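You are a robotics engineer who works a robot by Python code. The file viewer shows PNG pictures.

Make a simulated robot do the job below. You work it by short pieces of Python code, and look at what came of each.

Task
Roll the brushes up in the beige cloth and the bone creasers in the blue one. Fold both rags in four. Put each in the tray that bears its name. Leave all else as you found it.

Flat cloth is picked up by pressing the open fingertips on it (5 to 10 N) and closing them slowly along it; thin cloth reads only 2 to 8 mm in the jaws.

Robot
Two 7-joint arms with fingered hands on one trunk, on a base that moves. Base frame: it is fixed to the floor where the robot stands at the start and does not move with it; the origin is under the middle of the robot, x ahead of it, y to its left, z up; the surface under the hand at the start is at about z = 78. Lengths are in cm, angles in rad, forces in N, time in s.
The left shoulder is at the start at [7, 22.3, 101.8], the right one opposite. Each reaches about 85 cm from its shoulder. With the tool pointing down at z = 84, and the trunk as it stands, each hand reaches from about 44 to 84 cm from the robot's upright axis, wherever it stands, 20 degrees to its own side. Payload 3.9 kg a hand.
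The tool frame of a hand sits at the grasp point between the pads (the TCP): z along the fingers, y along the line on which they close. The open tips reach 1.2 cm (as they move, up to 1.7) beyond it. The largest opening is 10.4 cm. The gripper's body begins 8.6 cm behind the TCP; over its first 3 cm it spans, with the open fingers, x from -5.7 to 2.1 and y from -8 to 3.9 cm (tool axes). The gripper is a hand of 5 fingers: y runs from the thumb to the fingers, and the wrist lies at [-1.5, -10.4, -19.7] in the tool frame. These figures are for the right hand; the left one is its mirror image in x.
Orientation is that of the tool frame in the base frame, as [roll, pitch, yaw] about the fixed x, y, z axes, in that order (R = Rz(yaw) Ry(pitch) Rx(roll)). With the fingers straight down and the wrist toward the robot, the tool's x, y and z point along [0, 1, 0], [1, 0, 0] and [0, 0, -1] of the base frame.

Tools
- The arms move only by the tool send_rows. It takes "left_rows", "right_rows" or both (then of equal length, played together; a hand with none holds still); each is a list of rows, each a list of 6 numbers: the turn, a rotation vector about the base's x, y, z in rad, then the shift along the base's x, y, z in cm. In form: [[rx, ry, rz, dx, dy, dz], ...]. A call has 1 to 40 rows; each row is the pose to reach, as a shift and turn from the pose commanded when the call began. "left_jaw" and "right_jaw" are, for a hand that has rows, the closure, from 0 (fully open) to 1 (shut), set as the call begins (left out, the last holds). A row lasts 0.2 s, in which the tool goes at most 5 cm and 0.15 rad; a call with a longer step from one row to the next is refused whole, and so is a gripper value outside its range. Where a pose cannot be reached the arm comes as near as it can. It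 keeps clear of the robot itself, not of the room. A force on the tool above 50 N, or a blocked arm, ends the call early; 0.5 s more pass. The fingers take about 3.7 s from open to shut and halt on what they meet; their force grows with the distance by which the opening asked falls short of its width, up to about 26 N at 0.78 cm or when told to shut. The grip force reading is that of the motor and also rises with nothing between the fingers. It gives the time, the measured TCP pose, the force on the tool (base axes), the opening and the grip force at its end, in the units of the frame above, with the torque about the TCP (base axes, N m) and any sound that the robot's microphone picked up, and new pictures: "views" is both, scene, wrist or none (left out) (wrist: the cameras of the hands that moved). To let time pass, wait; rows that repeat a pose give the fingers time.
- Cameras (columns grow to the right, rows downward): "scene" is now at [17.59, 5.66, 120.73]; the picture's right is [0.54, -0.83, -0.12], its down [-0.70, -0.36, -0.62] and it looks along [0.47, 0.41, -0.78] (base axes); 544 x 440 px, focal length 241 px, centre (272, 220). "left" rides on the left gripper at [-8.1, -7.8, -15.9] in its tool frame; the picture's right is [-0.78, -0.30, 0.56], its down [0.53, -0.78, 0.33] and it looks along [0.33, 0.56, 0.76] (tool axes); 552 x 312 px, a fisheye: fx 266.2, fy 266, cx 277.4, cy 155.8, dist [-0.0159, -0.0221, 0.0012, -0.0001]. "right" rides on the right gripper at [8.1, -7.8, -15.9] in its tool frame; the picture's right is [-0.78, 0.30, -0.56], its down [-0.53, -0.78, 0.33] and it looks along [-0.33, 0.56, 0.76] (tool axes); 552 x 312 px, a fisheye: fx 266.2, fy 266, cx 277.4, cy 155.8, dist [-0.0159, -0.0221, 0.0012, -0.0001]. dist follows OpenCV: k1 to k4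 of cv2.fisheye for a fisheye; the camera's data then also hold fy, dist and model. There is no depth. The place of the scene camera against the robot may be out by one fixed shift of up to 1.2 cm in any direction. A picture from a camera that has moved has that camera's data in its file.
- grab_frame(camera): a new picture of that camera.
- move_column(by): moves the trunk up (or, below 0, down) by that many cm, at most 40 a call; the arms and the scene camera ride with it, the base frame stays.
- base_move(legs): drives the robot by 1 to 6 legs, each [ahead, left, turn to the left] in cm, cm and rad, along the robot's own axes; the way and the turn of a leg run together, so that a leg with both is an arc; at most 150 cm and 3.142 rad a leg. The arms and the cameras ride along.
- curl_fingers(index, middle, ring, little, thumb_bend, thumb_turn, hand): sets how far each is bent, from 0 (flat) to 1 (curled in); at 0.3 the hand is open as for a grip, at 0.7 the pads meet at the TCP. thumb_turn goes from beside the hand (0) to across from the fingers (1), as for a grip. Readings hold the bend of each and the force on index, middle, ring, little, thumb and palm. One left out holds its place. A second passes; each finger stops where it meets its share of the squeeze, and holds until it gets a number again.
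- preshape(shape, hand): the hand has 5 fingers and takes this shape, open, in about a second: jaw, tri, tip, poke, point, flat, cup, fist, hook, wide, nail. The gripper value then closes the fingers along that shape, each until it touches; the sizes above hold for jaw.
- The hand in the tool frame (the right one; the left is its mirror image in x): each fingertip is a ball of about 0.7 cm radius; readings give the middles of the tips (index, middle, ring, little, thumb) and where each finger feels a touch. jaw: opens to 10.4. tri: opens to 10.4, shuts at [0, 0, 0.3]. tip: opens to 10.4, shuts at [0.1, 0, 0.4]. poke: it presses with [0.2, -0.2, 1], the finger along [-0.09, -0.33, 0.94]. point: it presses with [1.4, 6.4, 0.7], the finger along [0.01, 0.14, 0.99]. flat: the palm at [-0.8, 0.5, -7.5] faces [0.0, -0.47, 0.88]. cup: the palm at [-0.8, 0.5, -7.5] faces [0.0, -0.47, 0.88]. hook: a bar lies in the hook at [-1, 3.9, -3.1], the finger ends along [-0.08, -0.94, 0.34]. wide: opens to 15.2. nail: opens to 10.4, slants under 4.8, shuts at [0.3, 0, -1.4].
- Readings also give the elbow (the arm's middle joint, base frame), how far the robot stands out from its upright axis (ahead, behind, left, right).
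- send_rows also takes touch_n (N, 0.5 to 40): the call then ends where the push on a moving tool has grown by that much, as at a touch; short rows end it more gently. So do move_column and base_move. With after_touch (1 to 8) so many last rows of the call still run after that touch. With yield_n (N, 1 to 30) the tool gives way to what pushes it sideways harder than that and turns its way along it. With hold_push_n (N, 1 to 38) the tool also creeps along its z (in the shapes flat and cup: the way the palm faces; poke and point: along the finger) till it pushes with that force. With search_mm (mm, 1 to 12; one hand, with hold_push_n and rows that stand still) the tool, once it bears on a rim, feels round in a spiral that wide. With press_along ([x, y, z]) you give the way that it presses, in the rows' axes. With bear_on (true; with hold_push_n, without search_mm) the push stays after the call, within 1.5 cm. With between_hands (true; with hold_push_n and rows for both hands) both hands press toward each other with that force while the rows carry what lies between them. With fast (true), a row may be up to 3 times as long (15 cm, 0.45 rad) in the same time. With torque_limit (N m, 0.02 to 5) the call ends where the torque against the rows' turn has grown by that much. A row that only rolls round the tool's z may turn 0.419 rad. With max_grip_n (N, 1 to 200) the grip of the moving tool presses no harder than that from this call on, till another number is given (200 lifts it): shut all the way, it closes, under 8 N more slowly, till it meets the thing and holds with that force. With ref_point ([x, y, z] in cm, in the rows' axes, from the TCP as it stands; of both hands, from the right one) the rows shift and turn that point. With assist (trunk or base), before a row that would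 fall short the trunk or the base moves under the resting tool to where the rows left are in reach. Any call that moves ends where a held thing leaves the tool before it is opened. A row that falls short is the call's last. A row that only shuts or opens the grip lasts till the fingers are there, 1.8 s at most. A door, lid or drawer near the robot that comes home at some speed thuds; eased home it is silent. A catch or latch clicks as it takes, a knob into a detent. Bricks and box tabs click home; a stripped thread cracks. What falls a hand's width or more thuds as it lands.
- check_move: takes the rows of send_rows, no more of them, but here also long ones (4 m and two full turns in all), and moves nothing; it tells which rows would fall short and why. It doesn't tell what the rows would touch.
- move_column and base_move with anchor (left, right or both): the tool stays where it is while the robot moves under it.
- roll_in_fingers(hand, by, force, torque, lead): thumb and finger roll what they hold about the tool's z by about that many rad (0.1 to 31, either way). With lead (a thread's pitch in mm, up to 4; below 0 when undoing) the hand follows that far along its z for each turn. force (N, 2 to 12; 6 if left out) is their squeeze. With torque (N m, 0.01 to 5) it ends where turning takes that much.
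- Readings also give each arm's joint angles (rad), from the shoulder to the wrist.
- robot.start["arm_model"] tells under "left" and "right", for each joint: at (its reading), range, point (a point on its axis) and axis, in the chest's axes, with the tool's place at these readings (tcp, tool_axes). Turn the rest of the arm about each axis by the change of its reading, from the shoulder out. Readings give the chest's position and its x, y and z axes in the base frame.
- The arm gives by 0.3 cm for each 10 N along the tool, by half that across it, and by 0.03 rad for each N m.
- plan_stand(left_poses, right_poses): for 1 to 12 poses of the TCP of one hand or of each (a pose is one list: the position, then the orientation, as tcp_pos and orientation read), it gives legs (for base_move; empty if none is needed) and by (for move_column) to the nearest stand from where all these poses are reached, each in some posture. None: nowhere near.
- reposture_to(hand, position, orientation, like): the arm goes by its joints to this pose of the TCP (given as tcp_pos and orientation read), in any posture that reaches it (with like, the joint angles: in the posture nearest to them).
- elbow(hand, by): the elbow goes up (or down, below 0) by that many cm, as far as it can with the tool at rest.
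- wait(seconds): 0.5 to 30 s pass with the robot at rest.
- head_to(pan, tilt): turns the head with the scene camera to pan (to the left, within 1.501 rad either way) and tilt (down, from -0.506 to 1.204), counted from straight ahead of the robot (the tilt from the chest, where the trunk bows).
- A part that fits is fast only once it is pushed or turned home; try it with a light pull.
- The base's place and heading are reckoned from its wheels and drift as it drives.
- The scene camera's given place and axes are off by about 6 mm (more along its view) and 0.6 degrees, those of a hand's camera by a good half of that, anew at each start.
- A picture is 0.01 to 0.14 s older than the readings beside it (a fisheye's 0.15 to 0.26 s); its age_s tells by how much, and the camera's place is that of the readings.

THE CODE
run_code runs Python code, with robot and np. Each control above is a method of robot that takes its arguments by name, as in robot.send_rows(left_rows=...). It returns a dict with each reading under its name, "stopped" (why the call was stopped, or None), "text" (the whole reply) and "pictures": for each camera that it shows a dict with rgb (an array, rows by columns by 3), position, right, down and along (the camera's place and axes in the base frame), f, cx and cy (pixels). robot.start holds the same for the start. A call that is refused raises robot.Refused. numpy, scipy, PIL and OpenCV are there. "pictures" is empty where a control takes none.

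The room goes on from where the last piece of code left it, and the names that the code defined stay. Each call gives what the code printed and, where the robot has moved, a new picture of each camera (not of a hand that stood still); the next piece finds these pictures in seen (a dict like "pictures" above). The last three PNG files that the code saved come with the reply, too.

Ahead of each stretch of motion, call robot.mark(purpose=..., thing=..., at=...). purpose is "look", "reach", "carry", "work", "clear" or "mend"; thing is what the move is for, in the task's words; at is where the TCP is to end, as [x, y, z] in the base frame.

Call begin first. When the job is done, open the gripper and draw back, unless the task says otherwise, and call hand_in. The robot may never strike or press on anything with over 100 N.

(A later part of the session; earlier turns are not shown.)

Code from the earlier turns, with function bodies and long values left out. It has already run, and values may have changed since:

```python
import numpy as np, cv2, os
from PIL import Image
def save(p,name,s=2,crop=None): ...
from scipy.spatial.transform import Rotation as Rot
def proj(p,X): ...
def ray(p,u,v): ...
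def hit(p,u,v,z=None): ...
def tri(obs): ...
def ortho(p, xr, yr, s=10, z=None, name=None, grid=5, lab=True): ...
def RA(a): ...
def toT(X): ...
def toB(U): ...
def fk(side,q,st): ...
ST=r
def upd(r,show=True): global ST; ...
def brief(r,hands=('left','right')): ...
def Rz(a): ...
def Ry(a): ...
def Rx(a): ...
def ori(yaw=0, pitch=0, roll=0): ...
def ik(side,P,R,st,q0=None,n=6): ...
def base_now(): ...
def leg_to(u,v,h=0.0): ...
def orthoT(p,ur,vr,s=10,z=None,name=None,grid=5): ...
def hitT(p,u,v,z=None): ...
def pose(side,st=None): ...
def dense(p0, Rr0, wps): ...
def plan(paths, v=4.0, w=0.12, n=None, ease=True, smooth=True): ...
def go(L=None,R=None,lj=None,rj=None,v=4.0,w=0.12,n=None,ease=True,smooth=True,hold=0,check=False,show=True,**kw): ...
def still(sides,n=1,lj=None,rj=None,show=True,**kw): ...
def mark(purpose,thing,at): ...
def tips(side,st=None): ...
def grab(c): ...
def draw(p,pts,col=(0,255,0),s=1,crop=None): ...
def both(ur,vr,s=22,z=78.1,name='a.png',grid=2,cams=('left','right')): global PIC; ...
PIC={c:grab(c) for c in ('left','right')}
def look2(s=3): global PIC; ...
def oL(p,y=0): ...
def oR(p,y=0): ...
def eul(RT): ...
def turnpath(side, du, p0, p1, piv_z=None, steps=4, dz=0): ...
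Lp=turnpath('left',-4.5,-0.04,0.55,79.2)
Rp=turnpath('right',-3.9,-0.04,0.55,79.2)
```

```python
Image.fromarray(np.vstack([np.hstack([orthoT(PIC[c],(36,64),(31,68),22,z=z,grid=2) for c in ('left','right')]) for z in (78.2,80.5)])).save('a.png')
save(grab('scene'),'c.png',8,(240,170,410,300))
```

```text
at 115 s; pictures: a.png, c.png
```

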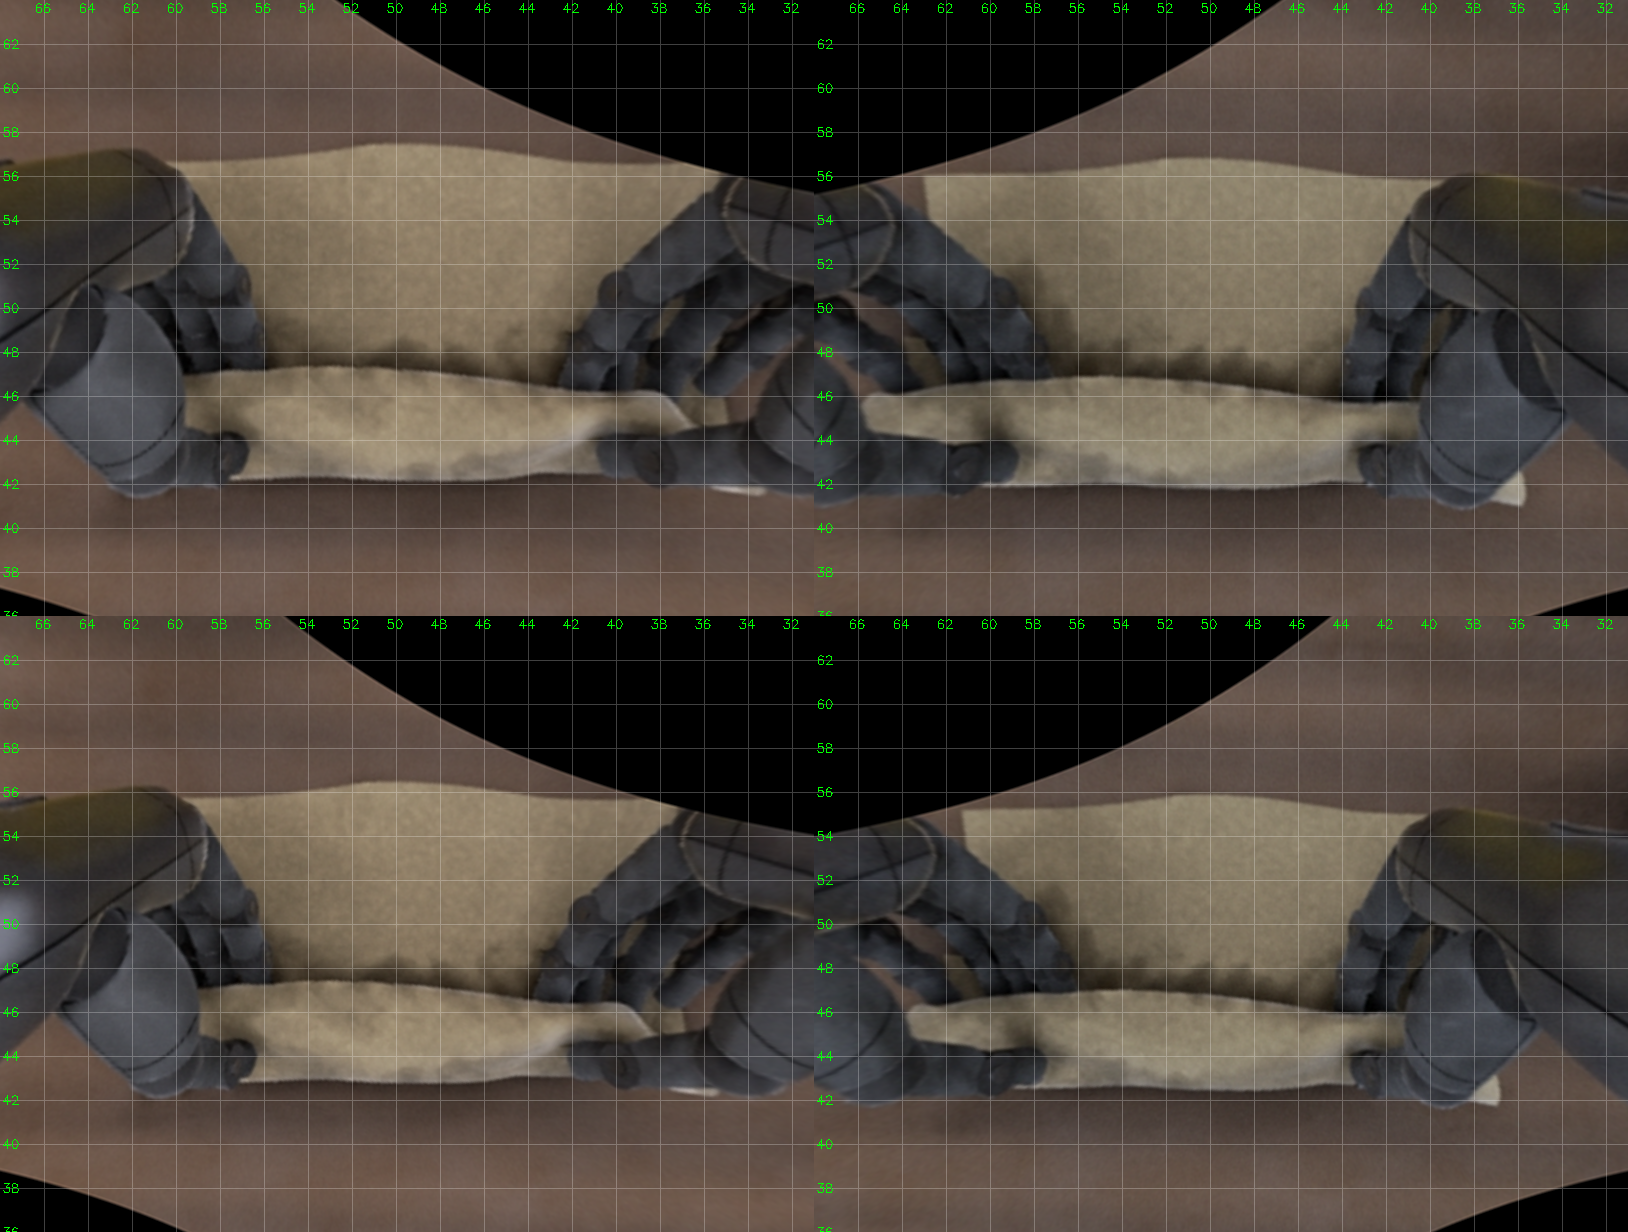

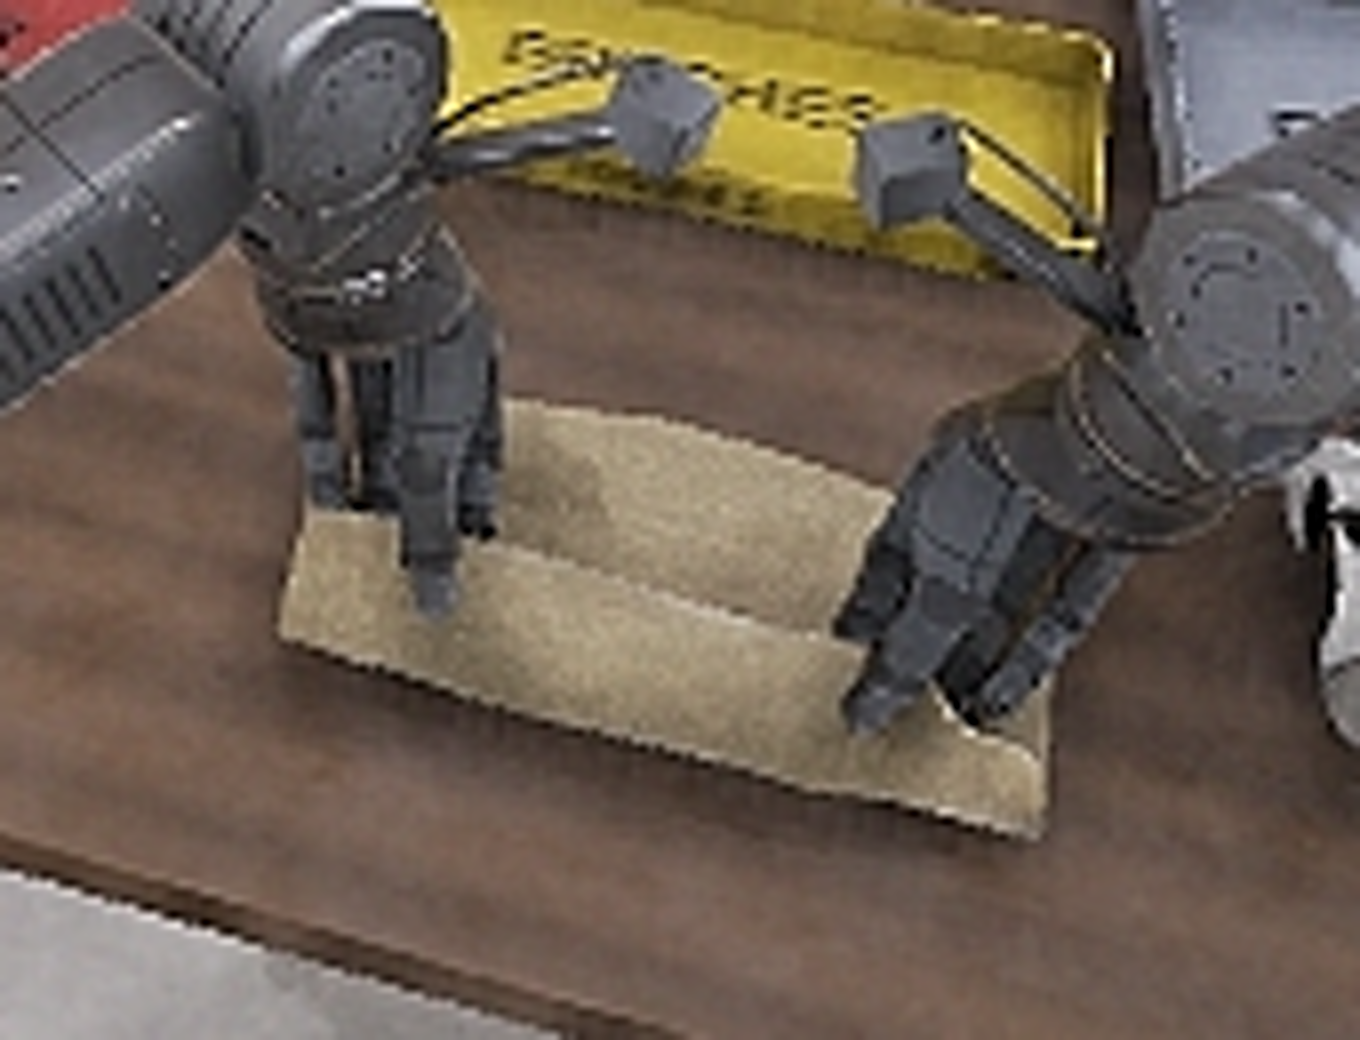

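```python
def midtip(side,op):
    # middle fingertip in the tool frame at opening op
    return np.array([1.05 if side=='left' else -1.05,op/2+0.78,0.42])
def send(paths,lj=None,rj=None,hold=0,show=True,**kw):
    # paths: side-> list of absolute (p,R), one per row
    a={}
    for s,wp in paths.items():
        p0,Rr0=pose(s); rows=[np.r_[toB(Rot.from_matrix(R@Rr0.T).as_rotvec()),toB(np.array(p)-p0)].tolist() for p,R in wp]
        a[s+'_rows']=rows+[rows[-1]]*hold
    if lj is not None: a['left_jaw']=float(lj)
    if rj is not None: a['right_jaw']=float(rj)
    r=robot.send_rows(**a,**kw); upd(r,False)
    if show: brief(r,list(paths))
    return r
def fingerpath(side,tip_end,p0,p1,op1,n,o=None):
    o=o or (oL if side=='left' else oR)
    op0=ST[side+'_opening']; t0=tips(side)[1]; p,R=pose(side)
    corr=t0-(p+R@midtip(side,op0)); out=[]
    for k in range(1,n+1):
        f=k/n; op=op0+np.sign(op1-op0)*min(abs(op1-op0),2.8*0.2*k)
        Rk=o(p0+(p1-p0)*f); t=t0+(np.array(tip_end)-t0)*f
        out.append((t-corr*(1-f)-Rk@midtip(side,op),Rk))
    return out
mark('work','the brush roll',[43.8,57.2,79.4])
r=send({'left':fingerpath('left',[46.9,58.2,79.0],0.55,-0.05,4.7,8),'right':fingerpath('right',[46.6,41.8,79.0],0.55,-0.05,4.7,8)},lj=0.55,rj=0.55)
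print(tips('left').round(2),tips('right').round(2))
look2(2.5)
```

```text
t 118.0 stopped: None
  left T [43.7  57.33 79.51] F [ 0.1 -0.1  0.3] open 4.59 gf 0.1 ff [0.1, 0.0, 0.1, 0.0, 0.0, 0.1] q [ 0.45  0.48 -0.83  1.9   0.22 -1.2   1.02] elb [13. 86. 92.]
  right T [43.42 42.64 79.43] F [ 0.5 -0.3  0.4] open 4.72 gf 0.1 ff [0.0, 0.1, 0.1, 0.1, 0.0, 0.0] q [ 0.78  0.67 -1.28  1.92  0.3  -1.1   1.4 ] elb [ 19.   9. 100.]
[[46.65 56.66 79.46]
 [46.67 58.32 79.01]
 [46.86 59.98 79.02]
 [46.96 61.77 79.83]
 [40.61 57.22 79.04]] [[46.45 43.27 79.33]
 [46.42 41.68 78.83]
 [46.53 39.88 78.87]
 [46.65 38.15 79.66]
 [40.24 42.72 79.03]]
at 118 s; pictures: scene, right, left, b.png
```

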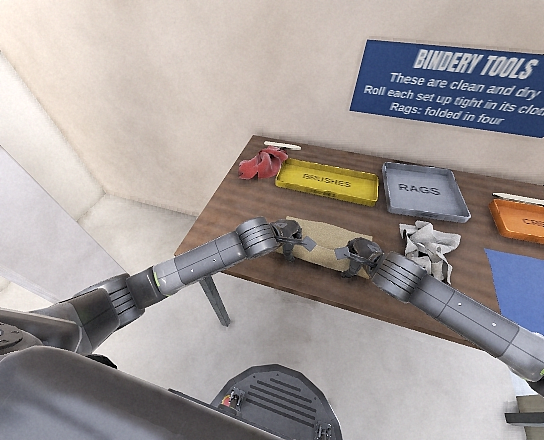

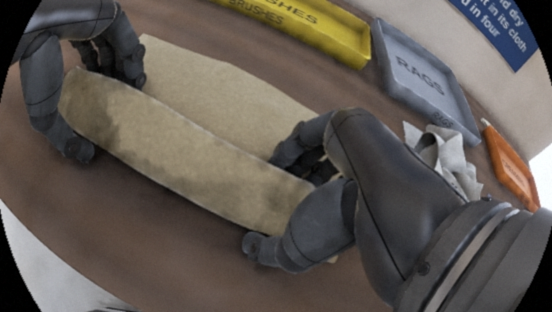

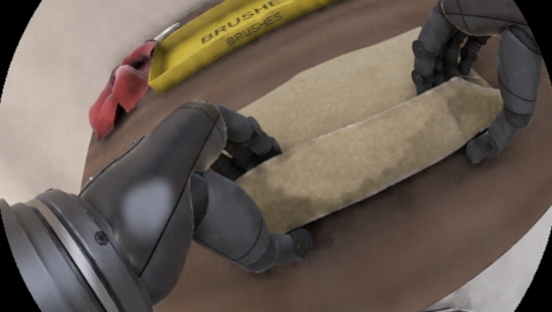

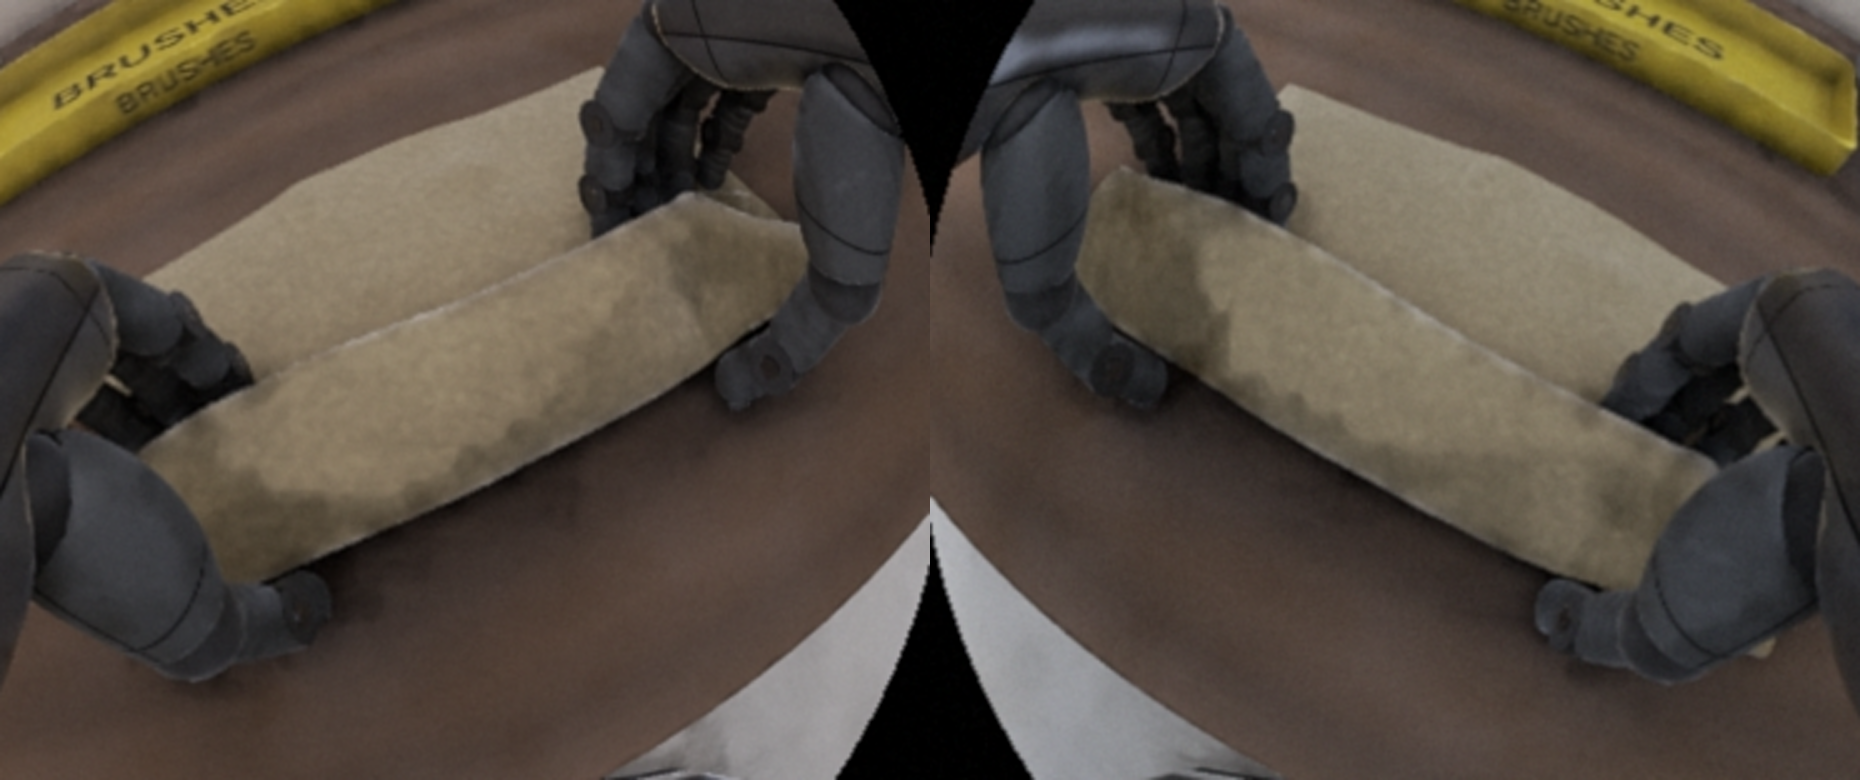

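```python
r=send({'left':fingerpath('left',[46.7,58.3,78.87],-0.05,-0.085,4.6,2),'right':fingerpath('right',[46.45,41.7,78.85],-0.05,-0.085,4.7,2)},show=False)
print(tips('left')[[1,4]].round(2),tips('right')[[1,4]].round(2))
r=send({'left':fingerpath('left',[46.7,58.3,78.85],-0.085,-0.1,2.9,5),'right':fingerpath('right',[46.45,41.7,78.85],-0.085,-0.1,2.9,5)},lj=0.82,rj=0.82,max_grip_n=6,hold=3)
print(tips('left').round(2),tips('right').round(2))
look2(2.5)
```

```text
[[46.73 58.39 78.93]
 [40.54 57.23 78.86]] [[46.3  41.59 79.02]
 [40.19 42.6  78.96]]
t 121.2 stopped: None
  left T [44.32 57.39 79.46] F [-0.7  0.9  6.1] open 2.44 gf 5.9 ff [2.6, 2.3, 2.4, 0.0, 1.5, 0.0] q [ 0.44  0.48 -0.83  1.89  0.18 -1.14  1.02] elb [13. 86. 92.]
  right T [44.03 42.61 79.54] F [-2.  -1.4  9. ] open 2.11 gf 5.8 ff [2.6, 1.8, 0.5, 0.1, 6.6, 0.0] q [ 0.77  0.66 -1.27  1.91  0.23 -1.08  1.42] elb [18.  9. 99.]
[[46.13 56.75 79.46]
 [46.44 58.37 79.02]
 [45.94 60.07 78.84]
 [45.87 61.8  79.73]
 [42.03 57.26 79.  ]] [[45.68 43.34 79.47]
 [45.89 41.68 79.11]
 [45.37 39.89 78.99]
 [45.37 38.27 79.79]
 [41.64 42.82 78.92]]
at 121 s; pictures: scene, right, left, b.png
```

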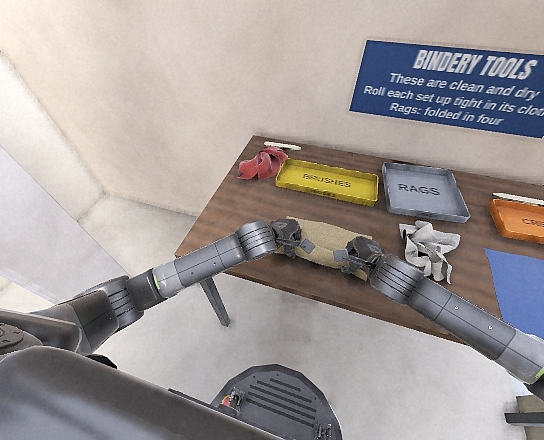

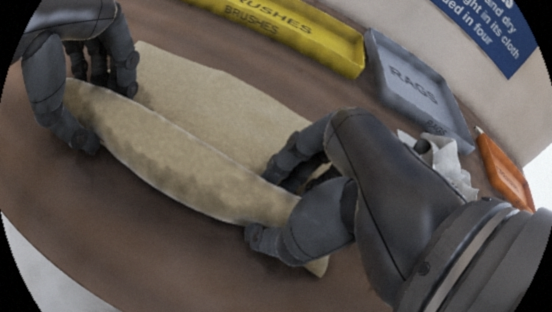

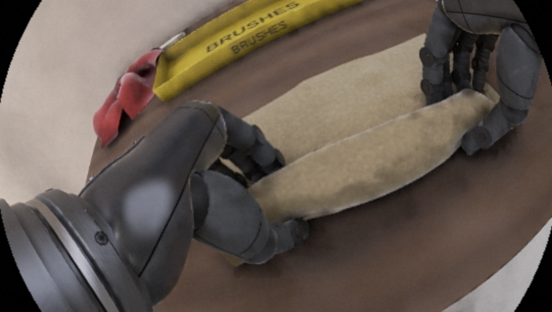

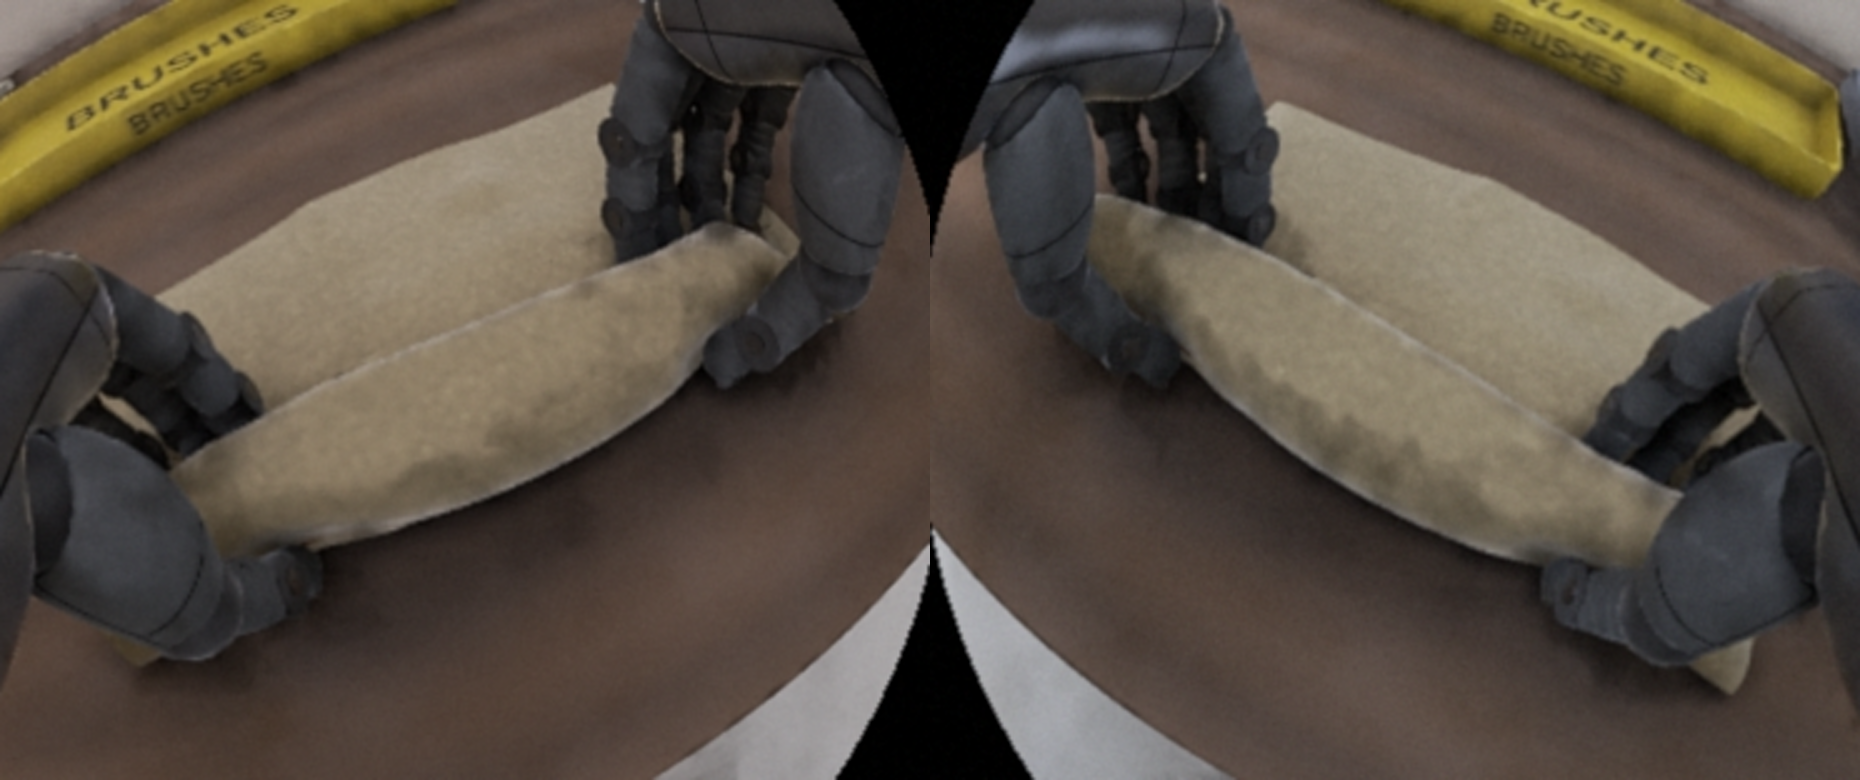

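```python
mark('work','the brush roll',[45,57.3,81])
Lp=turnpath('left',0.0,-0.1,0.6,79.45);Rp=turnpath('right',0.3,-0.1,0.6,79.55)
r=go(L=Lp,R=Rp,v=1.0,w=0.1)
print(tips('left').round(2),tips('right').round(2))
look2(2.5)
```

```text
t 123.7 stopped: stopped in row 9 (right hand): the held thing left the tool; the commanded pose is now the measured one
  left T [45.19 57.47 80.8 ] F [0.4 2.5 0. ] open 1.82 gf 0.7 ff [0.1, 0.3, 2.6, 0.1, 0.1, 0.1] q [ 0.78  0.29 -0.74  1.39  0.81 -1.64  0.81] elb [22. 81. 97.]
  right T [45.2  42.5  80.61] F [ 0.1 -3.2  0.4] open 1.91 gf 0.2 ff [0.0, 0.8, 3.2, 0.1, 0.8, 0.0] q [ 1.03  0.47 -1.21  1.39  1.15 -1.37  0.98] elb [ 26.  15. 103.]
[[46.22 56.78 79.75]
 [46.22 58.5  79.3 ]
 [45.82 60.15 79.41]
 [46.22 61.86 80.23]
 [43.68 57.37 81.53]] [[46.38 43.12 79.53]
 [46.25 41.51 79.12]
 [45.86 39.88 79.28]
 [46.72 38.01 79.74]
 [43.55 42.57 81.41]]
at 124 s; pictures: scene, right, left, b.png
```

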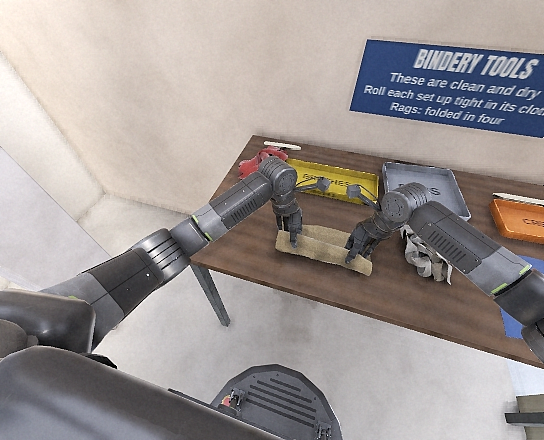

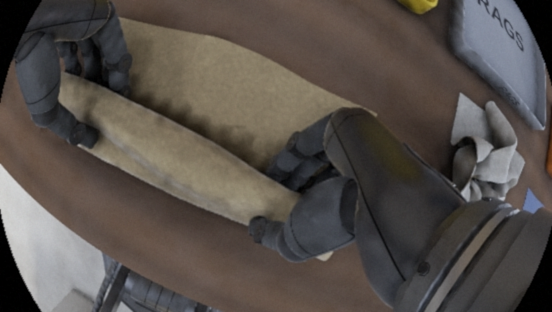

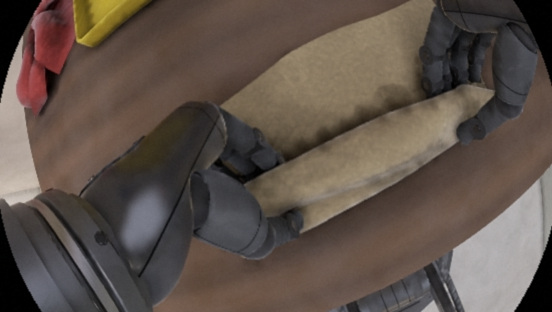

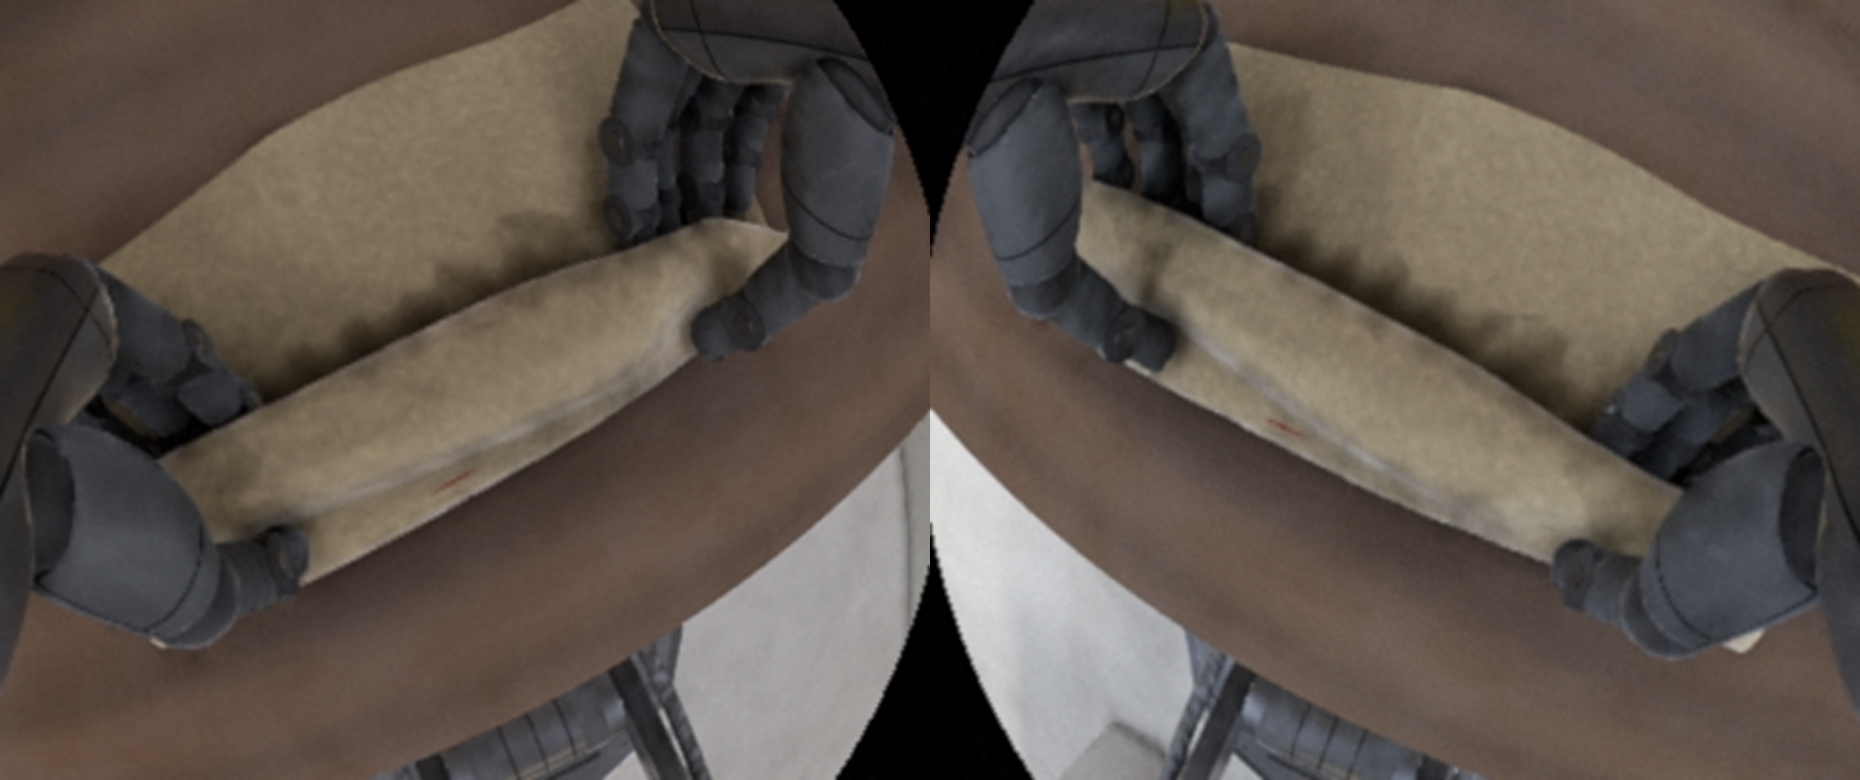

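```python
Image.fromarray(np.vstack([np.hstack([orthoT(PIC[c],(36,64),(31,68),22,z=z,grid=2) for c in ('left','right')]) for z in (78.2,)])).save('a.png')
save(grab('scene'),'c.png',8,(240,170,410,300))
print(ST['text'])
```

```text
time_s: 123.7
left_tcp_pos: [31.03, 66.2, 80.8]
left_orientation: [-2.523, 0.202, 1.946]
left_force: [-0.2, 2.5, 0.0]
left_wrist_torque: [0.07, 0.06, -0.01]
left_opening: 1.82
left_grip_force: 0.7
left_shape: jaw
left_bend: [0.64, 0.62, 0.66, 0.68, 0.63, 1.0]
left_finger forces: [0.1, 0.3, 2.6, 0.1, 0.1, 0.1]
left_fingertips: [[-0.61, 1.44, 0.45], [1.15, 1.7, 0.38], [2.78, 1.32, 0.1], [4.22, 1.19, -1.19], [-0.03, -1.66, 0.27]]
left_touch: [-, -, [2.28, 1.16, 0.8], -, -]
left_joint angles: [0.785, 0.288, -0.742, 1.386, 0.806, -1.639, 0.81]
left_elbow: [3.6, 83.5, 96.8]
right_tcp_pos: [34.42, 51.62, 80.61]
right_orientation: [-2.527, -0.204, 1.656]
right_force: [0.8, -3.1, 0.4]
right_wrist_torque: [0.04, 0.11, 0.0]
right_opening: 1.91
right_grip_force: 0.2
right_shape: jaw
right_bend: [0.63, 0.62, 0.66, 0.63, 0.62, 1.0]
right_finger forces: [0.0, 0.8, 3.2, 0.1, 0.8, 0.0]
right_fingertips: [[0.54, 1.59, 0.37], [-1.12, 1.71, 0.37], [-2.72, 1.3, 0.05], [-4.32, 1.75, -1.24], [0.0, -1.81, 0.28]]
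right_touch: [-, [-1.2, 1.38, 0.88], [-2.3, 1.22, 0.77], -, [0.03, -1.23, 0.76]]
right_joint angles: [1.035, 0.466, -1.208, 1.393, 1.154, -1.372, 0.977]
right_elbow: [21.5, 20.3, 103.41]
left joints allow a turn about the tool's z of: [1.571, -1.396]
right joints allow a turn about the tool's z of: [1.571, -1.571]
trunk travel left (down, up): [-30.5, 8.7]
robot x, y, heading: [-13.35, 48.26, 0.229]
stands out: [56.0, 36.0, 38.0, 43.0]
chest position: [-15.42, 47.92, 119.0]
chest axes: [[0.973, 0.2287, -0.0303], [-0.2288, 0.9735, 0.0002], [0.0295, 0.0067, 0.9995]]
head pan, tilt: [0.302, 0.852]
stopped in row 9 (right hand): the held thing left the tool; the commanded pose is now the measured one
at 125 s; pictures: a.png, c.png
```

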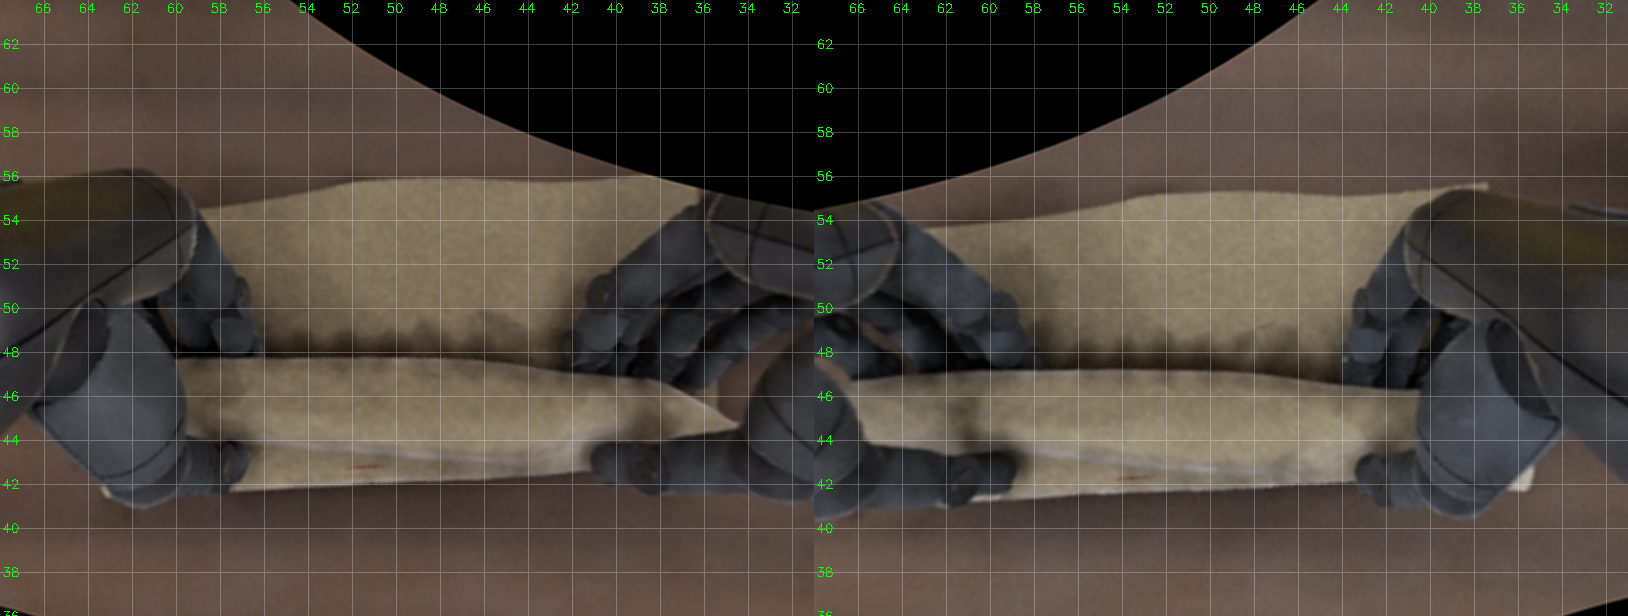

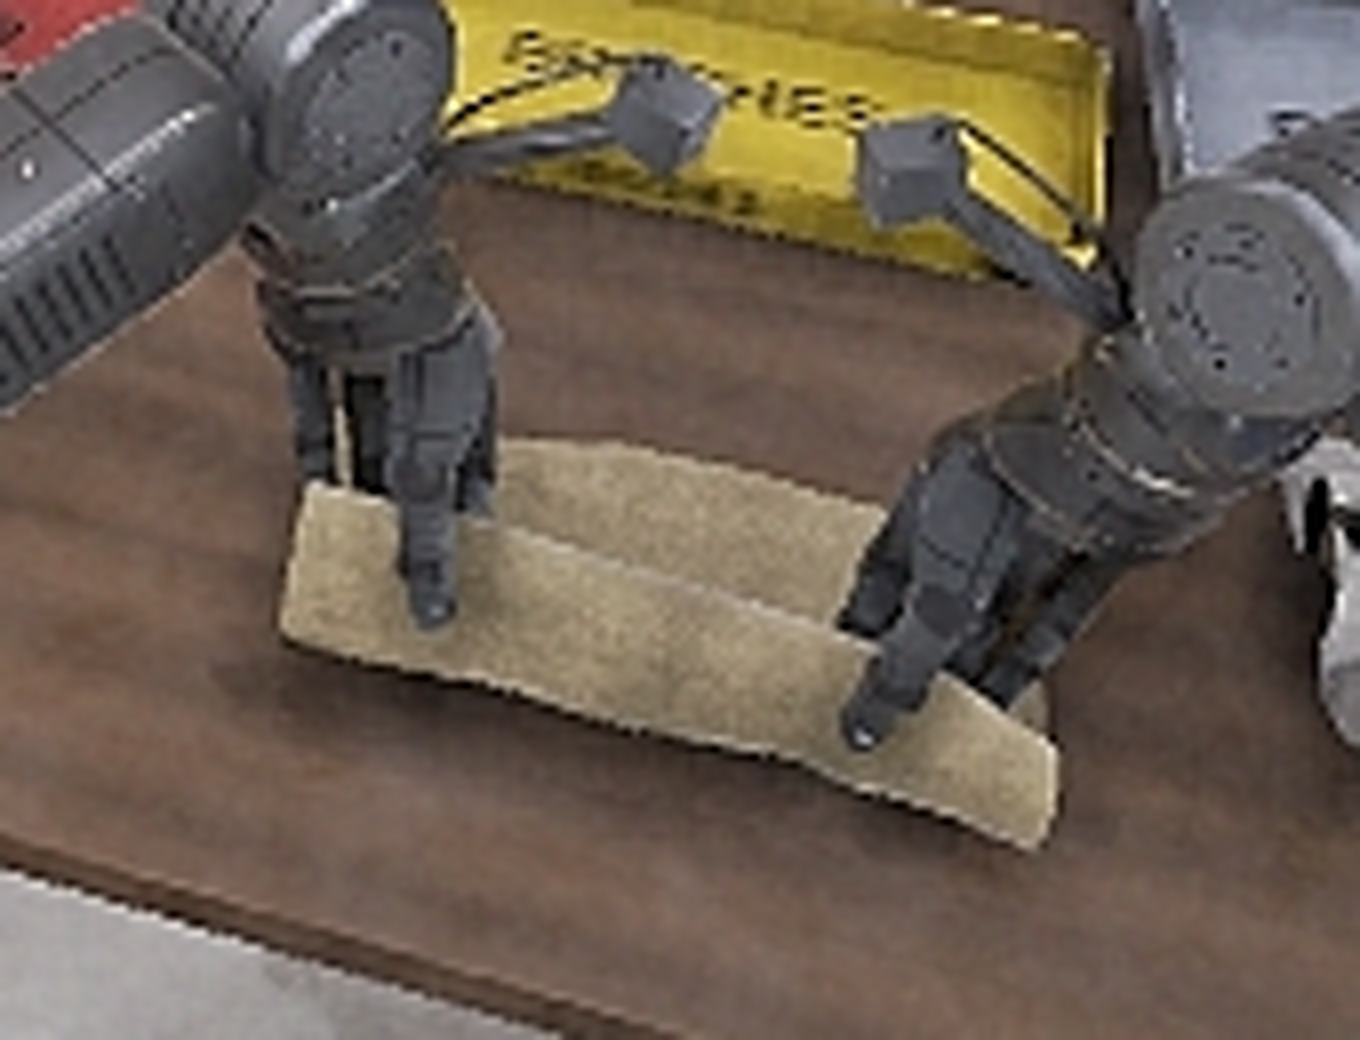

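```python
mark('mend','the brush roll',[44.7,57.4,79.6])
for s in ('left','right'):
    r=upd(robot.curl_fingers(ring=0.46,little=0.46,thumb_bend=0.33,hand=s),False)
    print(r['stopped'],r[s+'_bend'],r[s+'_fingertips'])
Lp=turnpath('left',0.1,0.6,0.08,79.35);Rp=turnpath('right',0.1,0.6,0.08,79.35)
r=go(L=Lp,R=Rp,v=1.0,w=0.12)
print(tips('left').round(2),tips('right').round(2))
look2(2.5)
```

```text
None [0.64, 0.63, 0.57, 0.56, 0.36, 1.0] [[-0.65, 1.49, 0.36], [1.15, 1.7, 0.38], [2.6, 2.43, 0.12], [4.22, 2.68, -1.09], [0.42, -4.05, 0.4]]
None [0.63, 0.65, 0.58, 0.56, 0.36, 1.0] [[0.54, 1.59, 0.37], [-1.18, 1.47, 0.31], [-2.7, 2.26, 0.09], [-4.12, 2.98, -1.19], [-0.52, -4.2, 0.46]]
t 129.3 stopped: None
  left T [44.68 57.49 80.04] F [0.3 0.  0.5] open 5.64 gf 0.1 ff [0.0, 0.0, 0.1, 0.0, 0.0, 0.0] q [ 0.53  0.44 -0.79  1.82  0.39 -1.3   0.95] elb [15. 85. 93.]
  right T [44.74 42.47 80.  ] F [ 0.5 -0.3  0.1] open 5.71 gf 0.1 ff [0.0, 0.1, 0.0, 0.1, 0.1, 0.0] q [ 0.87  0.64 -1.25  1.82  0.54 -1.13  1.3 ] elb [ 21.  10. 101.]
[[46.15 56.77 79.73]
 [46.13 58.41 79.22]
 [48.34 60.05 79.03]
 [48.13 61.76 79.89]
 [39.2  58.07 80.14]] [[46.3  43.08 79.64]
 [46.15 41.4  79.29]
 [47.99 39.88 79.02]
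 [47.82 38.27 79.96]
 [39.24 41.87 80.12]]
at 129 s; pictures: scene, right, left, b.png
```

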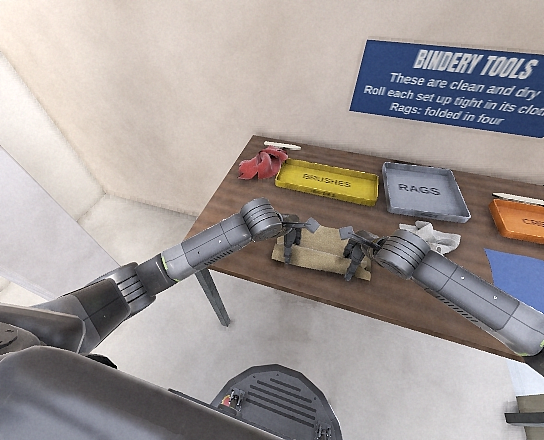

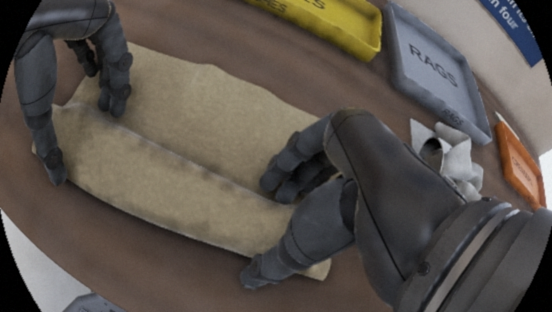

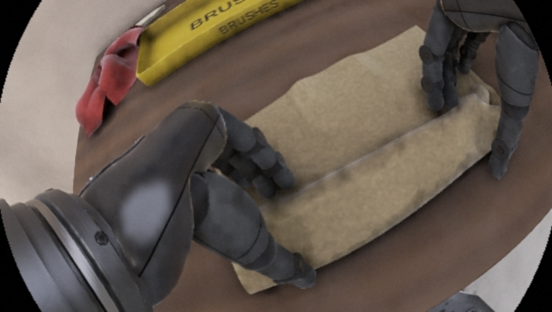

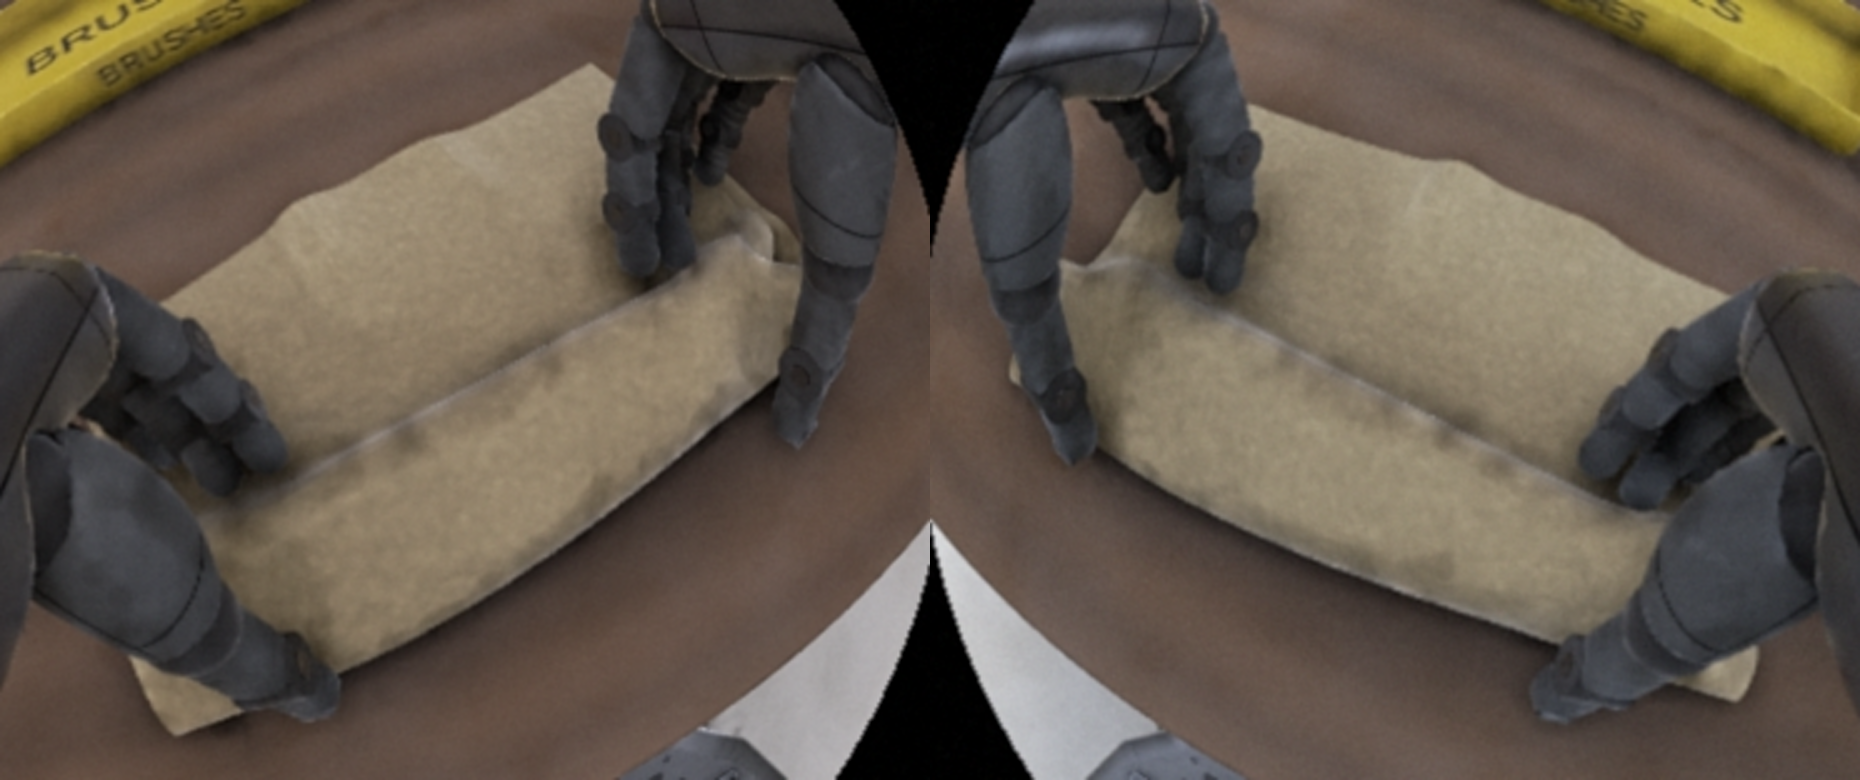

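```python
Image.fromarray(np.vstack([np.hstack([orthoT(PIC[c],(34,60),(31,68),22,z=z,grid=2) for c in ('left','right')]) for z in (78.2,79.7)])).save('a.png')
save(grab('scene'),'c.png',8,(240,170,410,300))
```

```text
at 129 s; pictures: a.png, c.png
```

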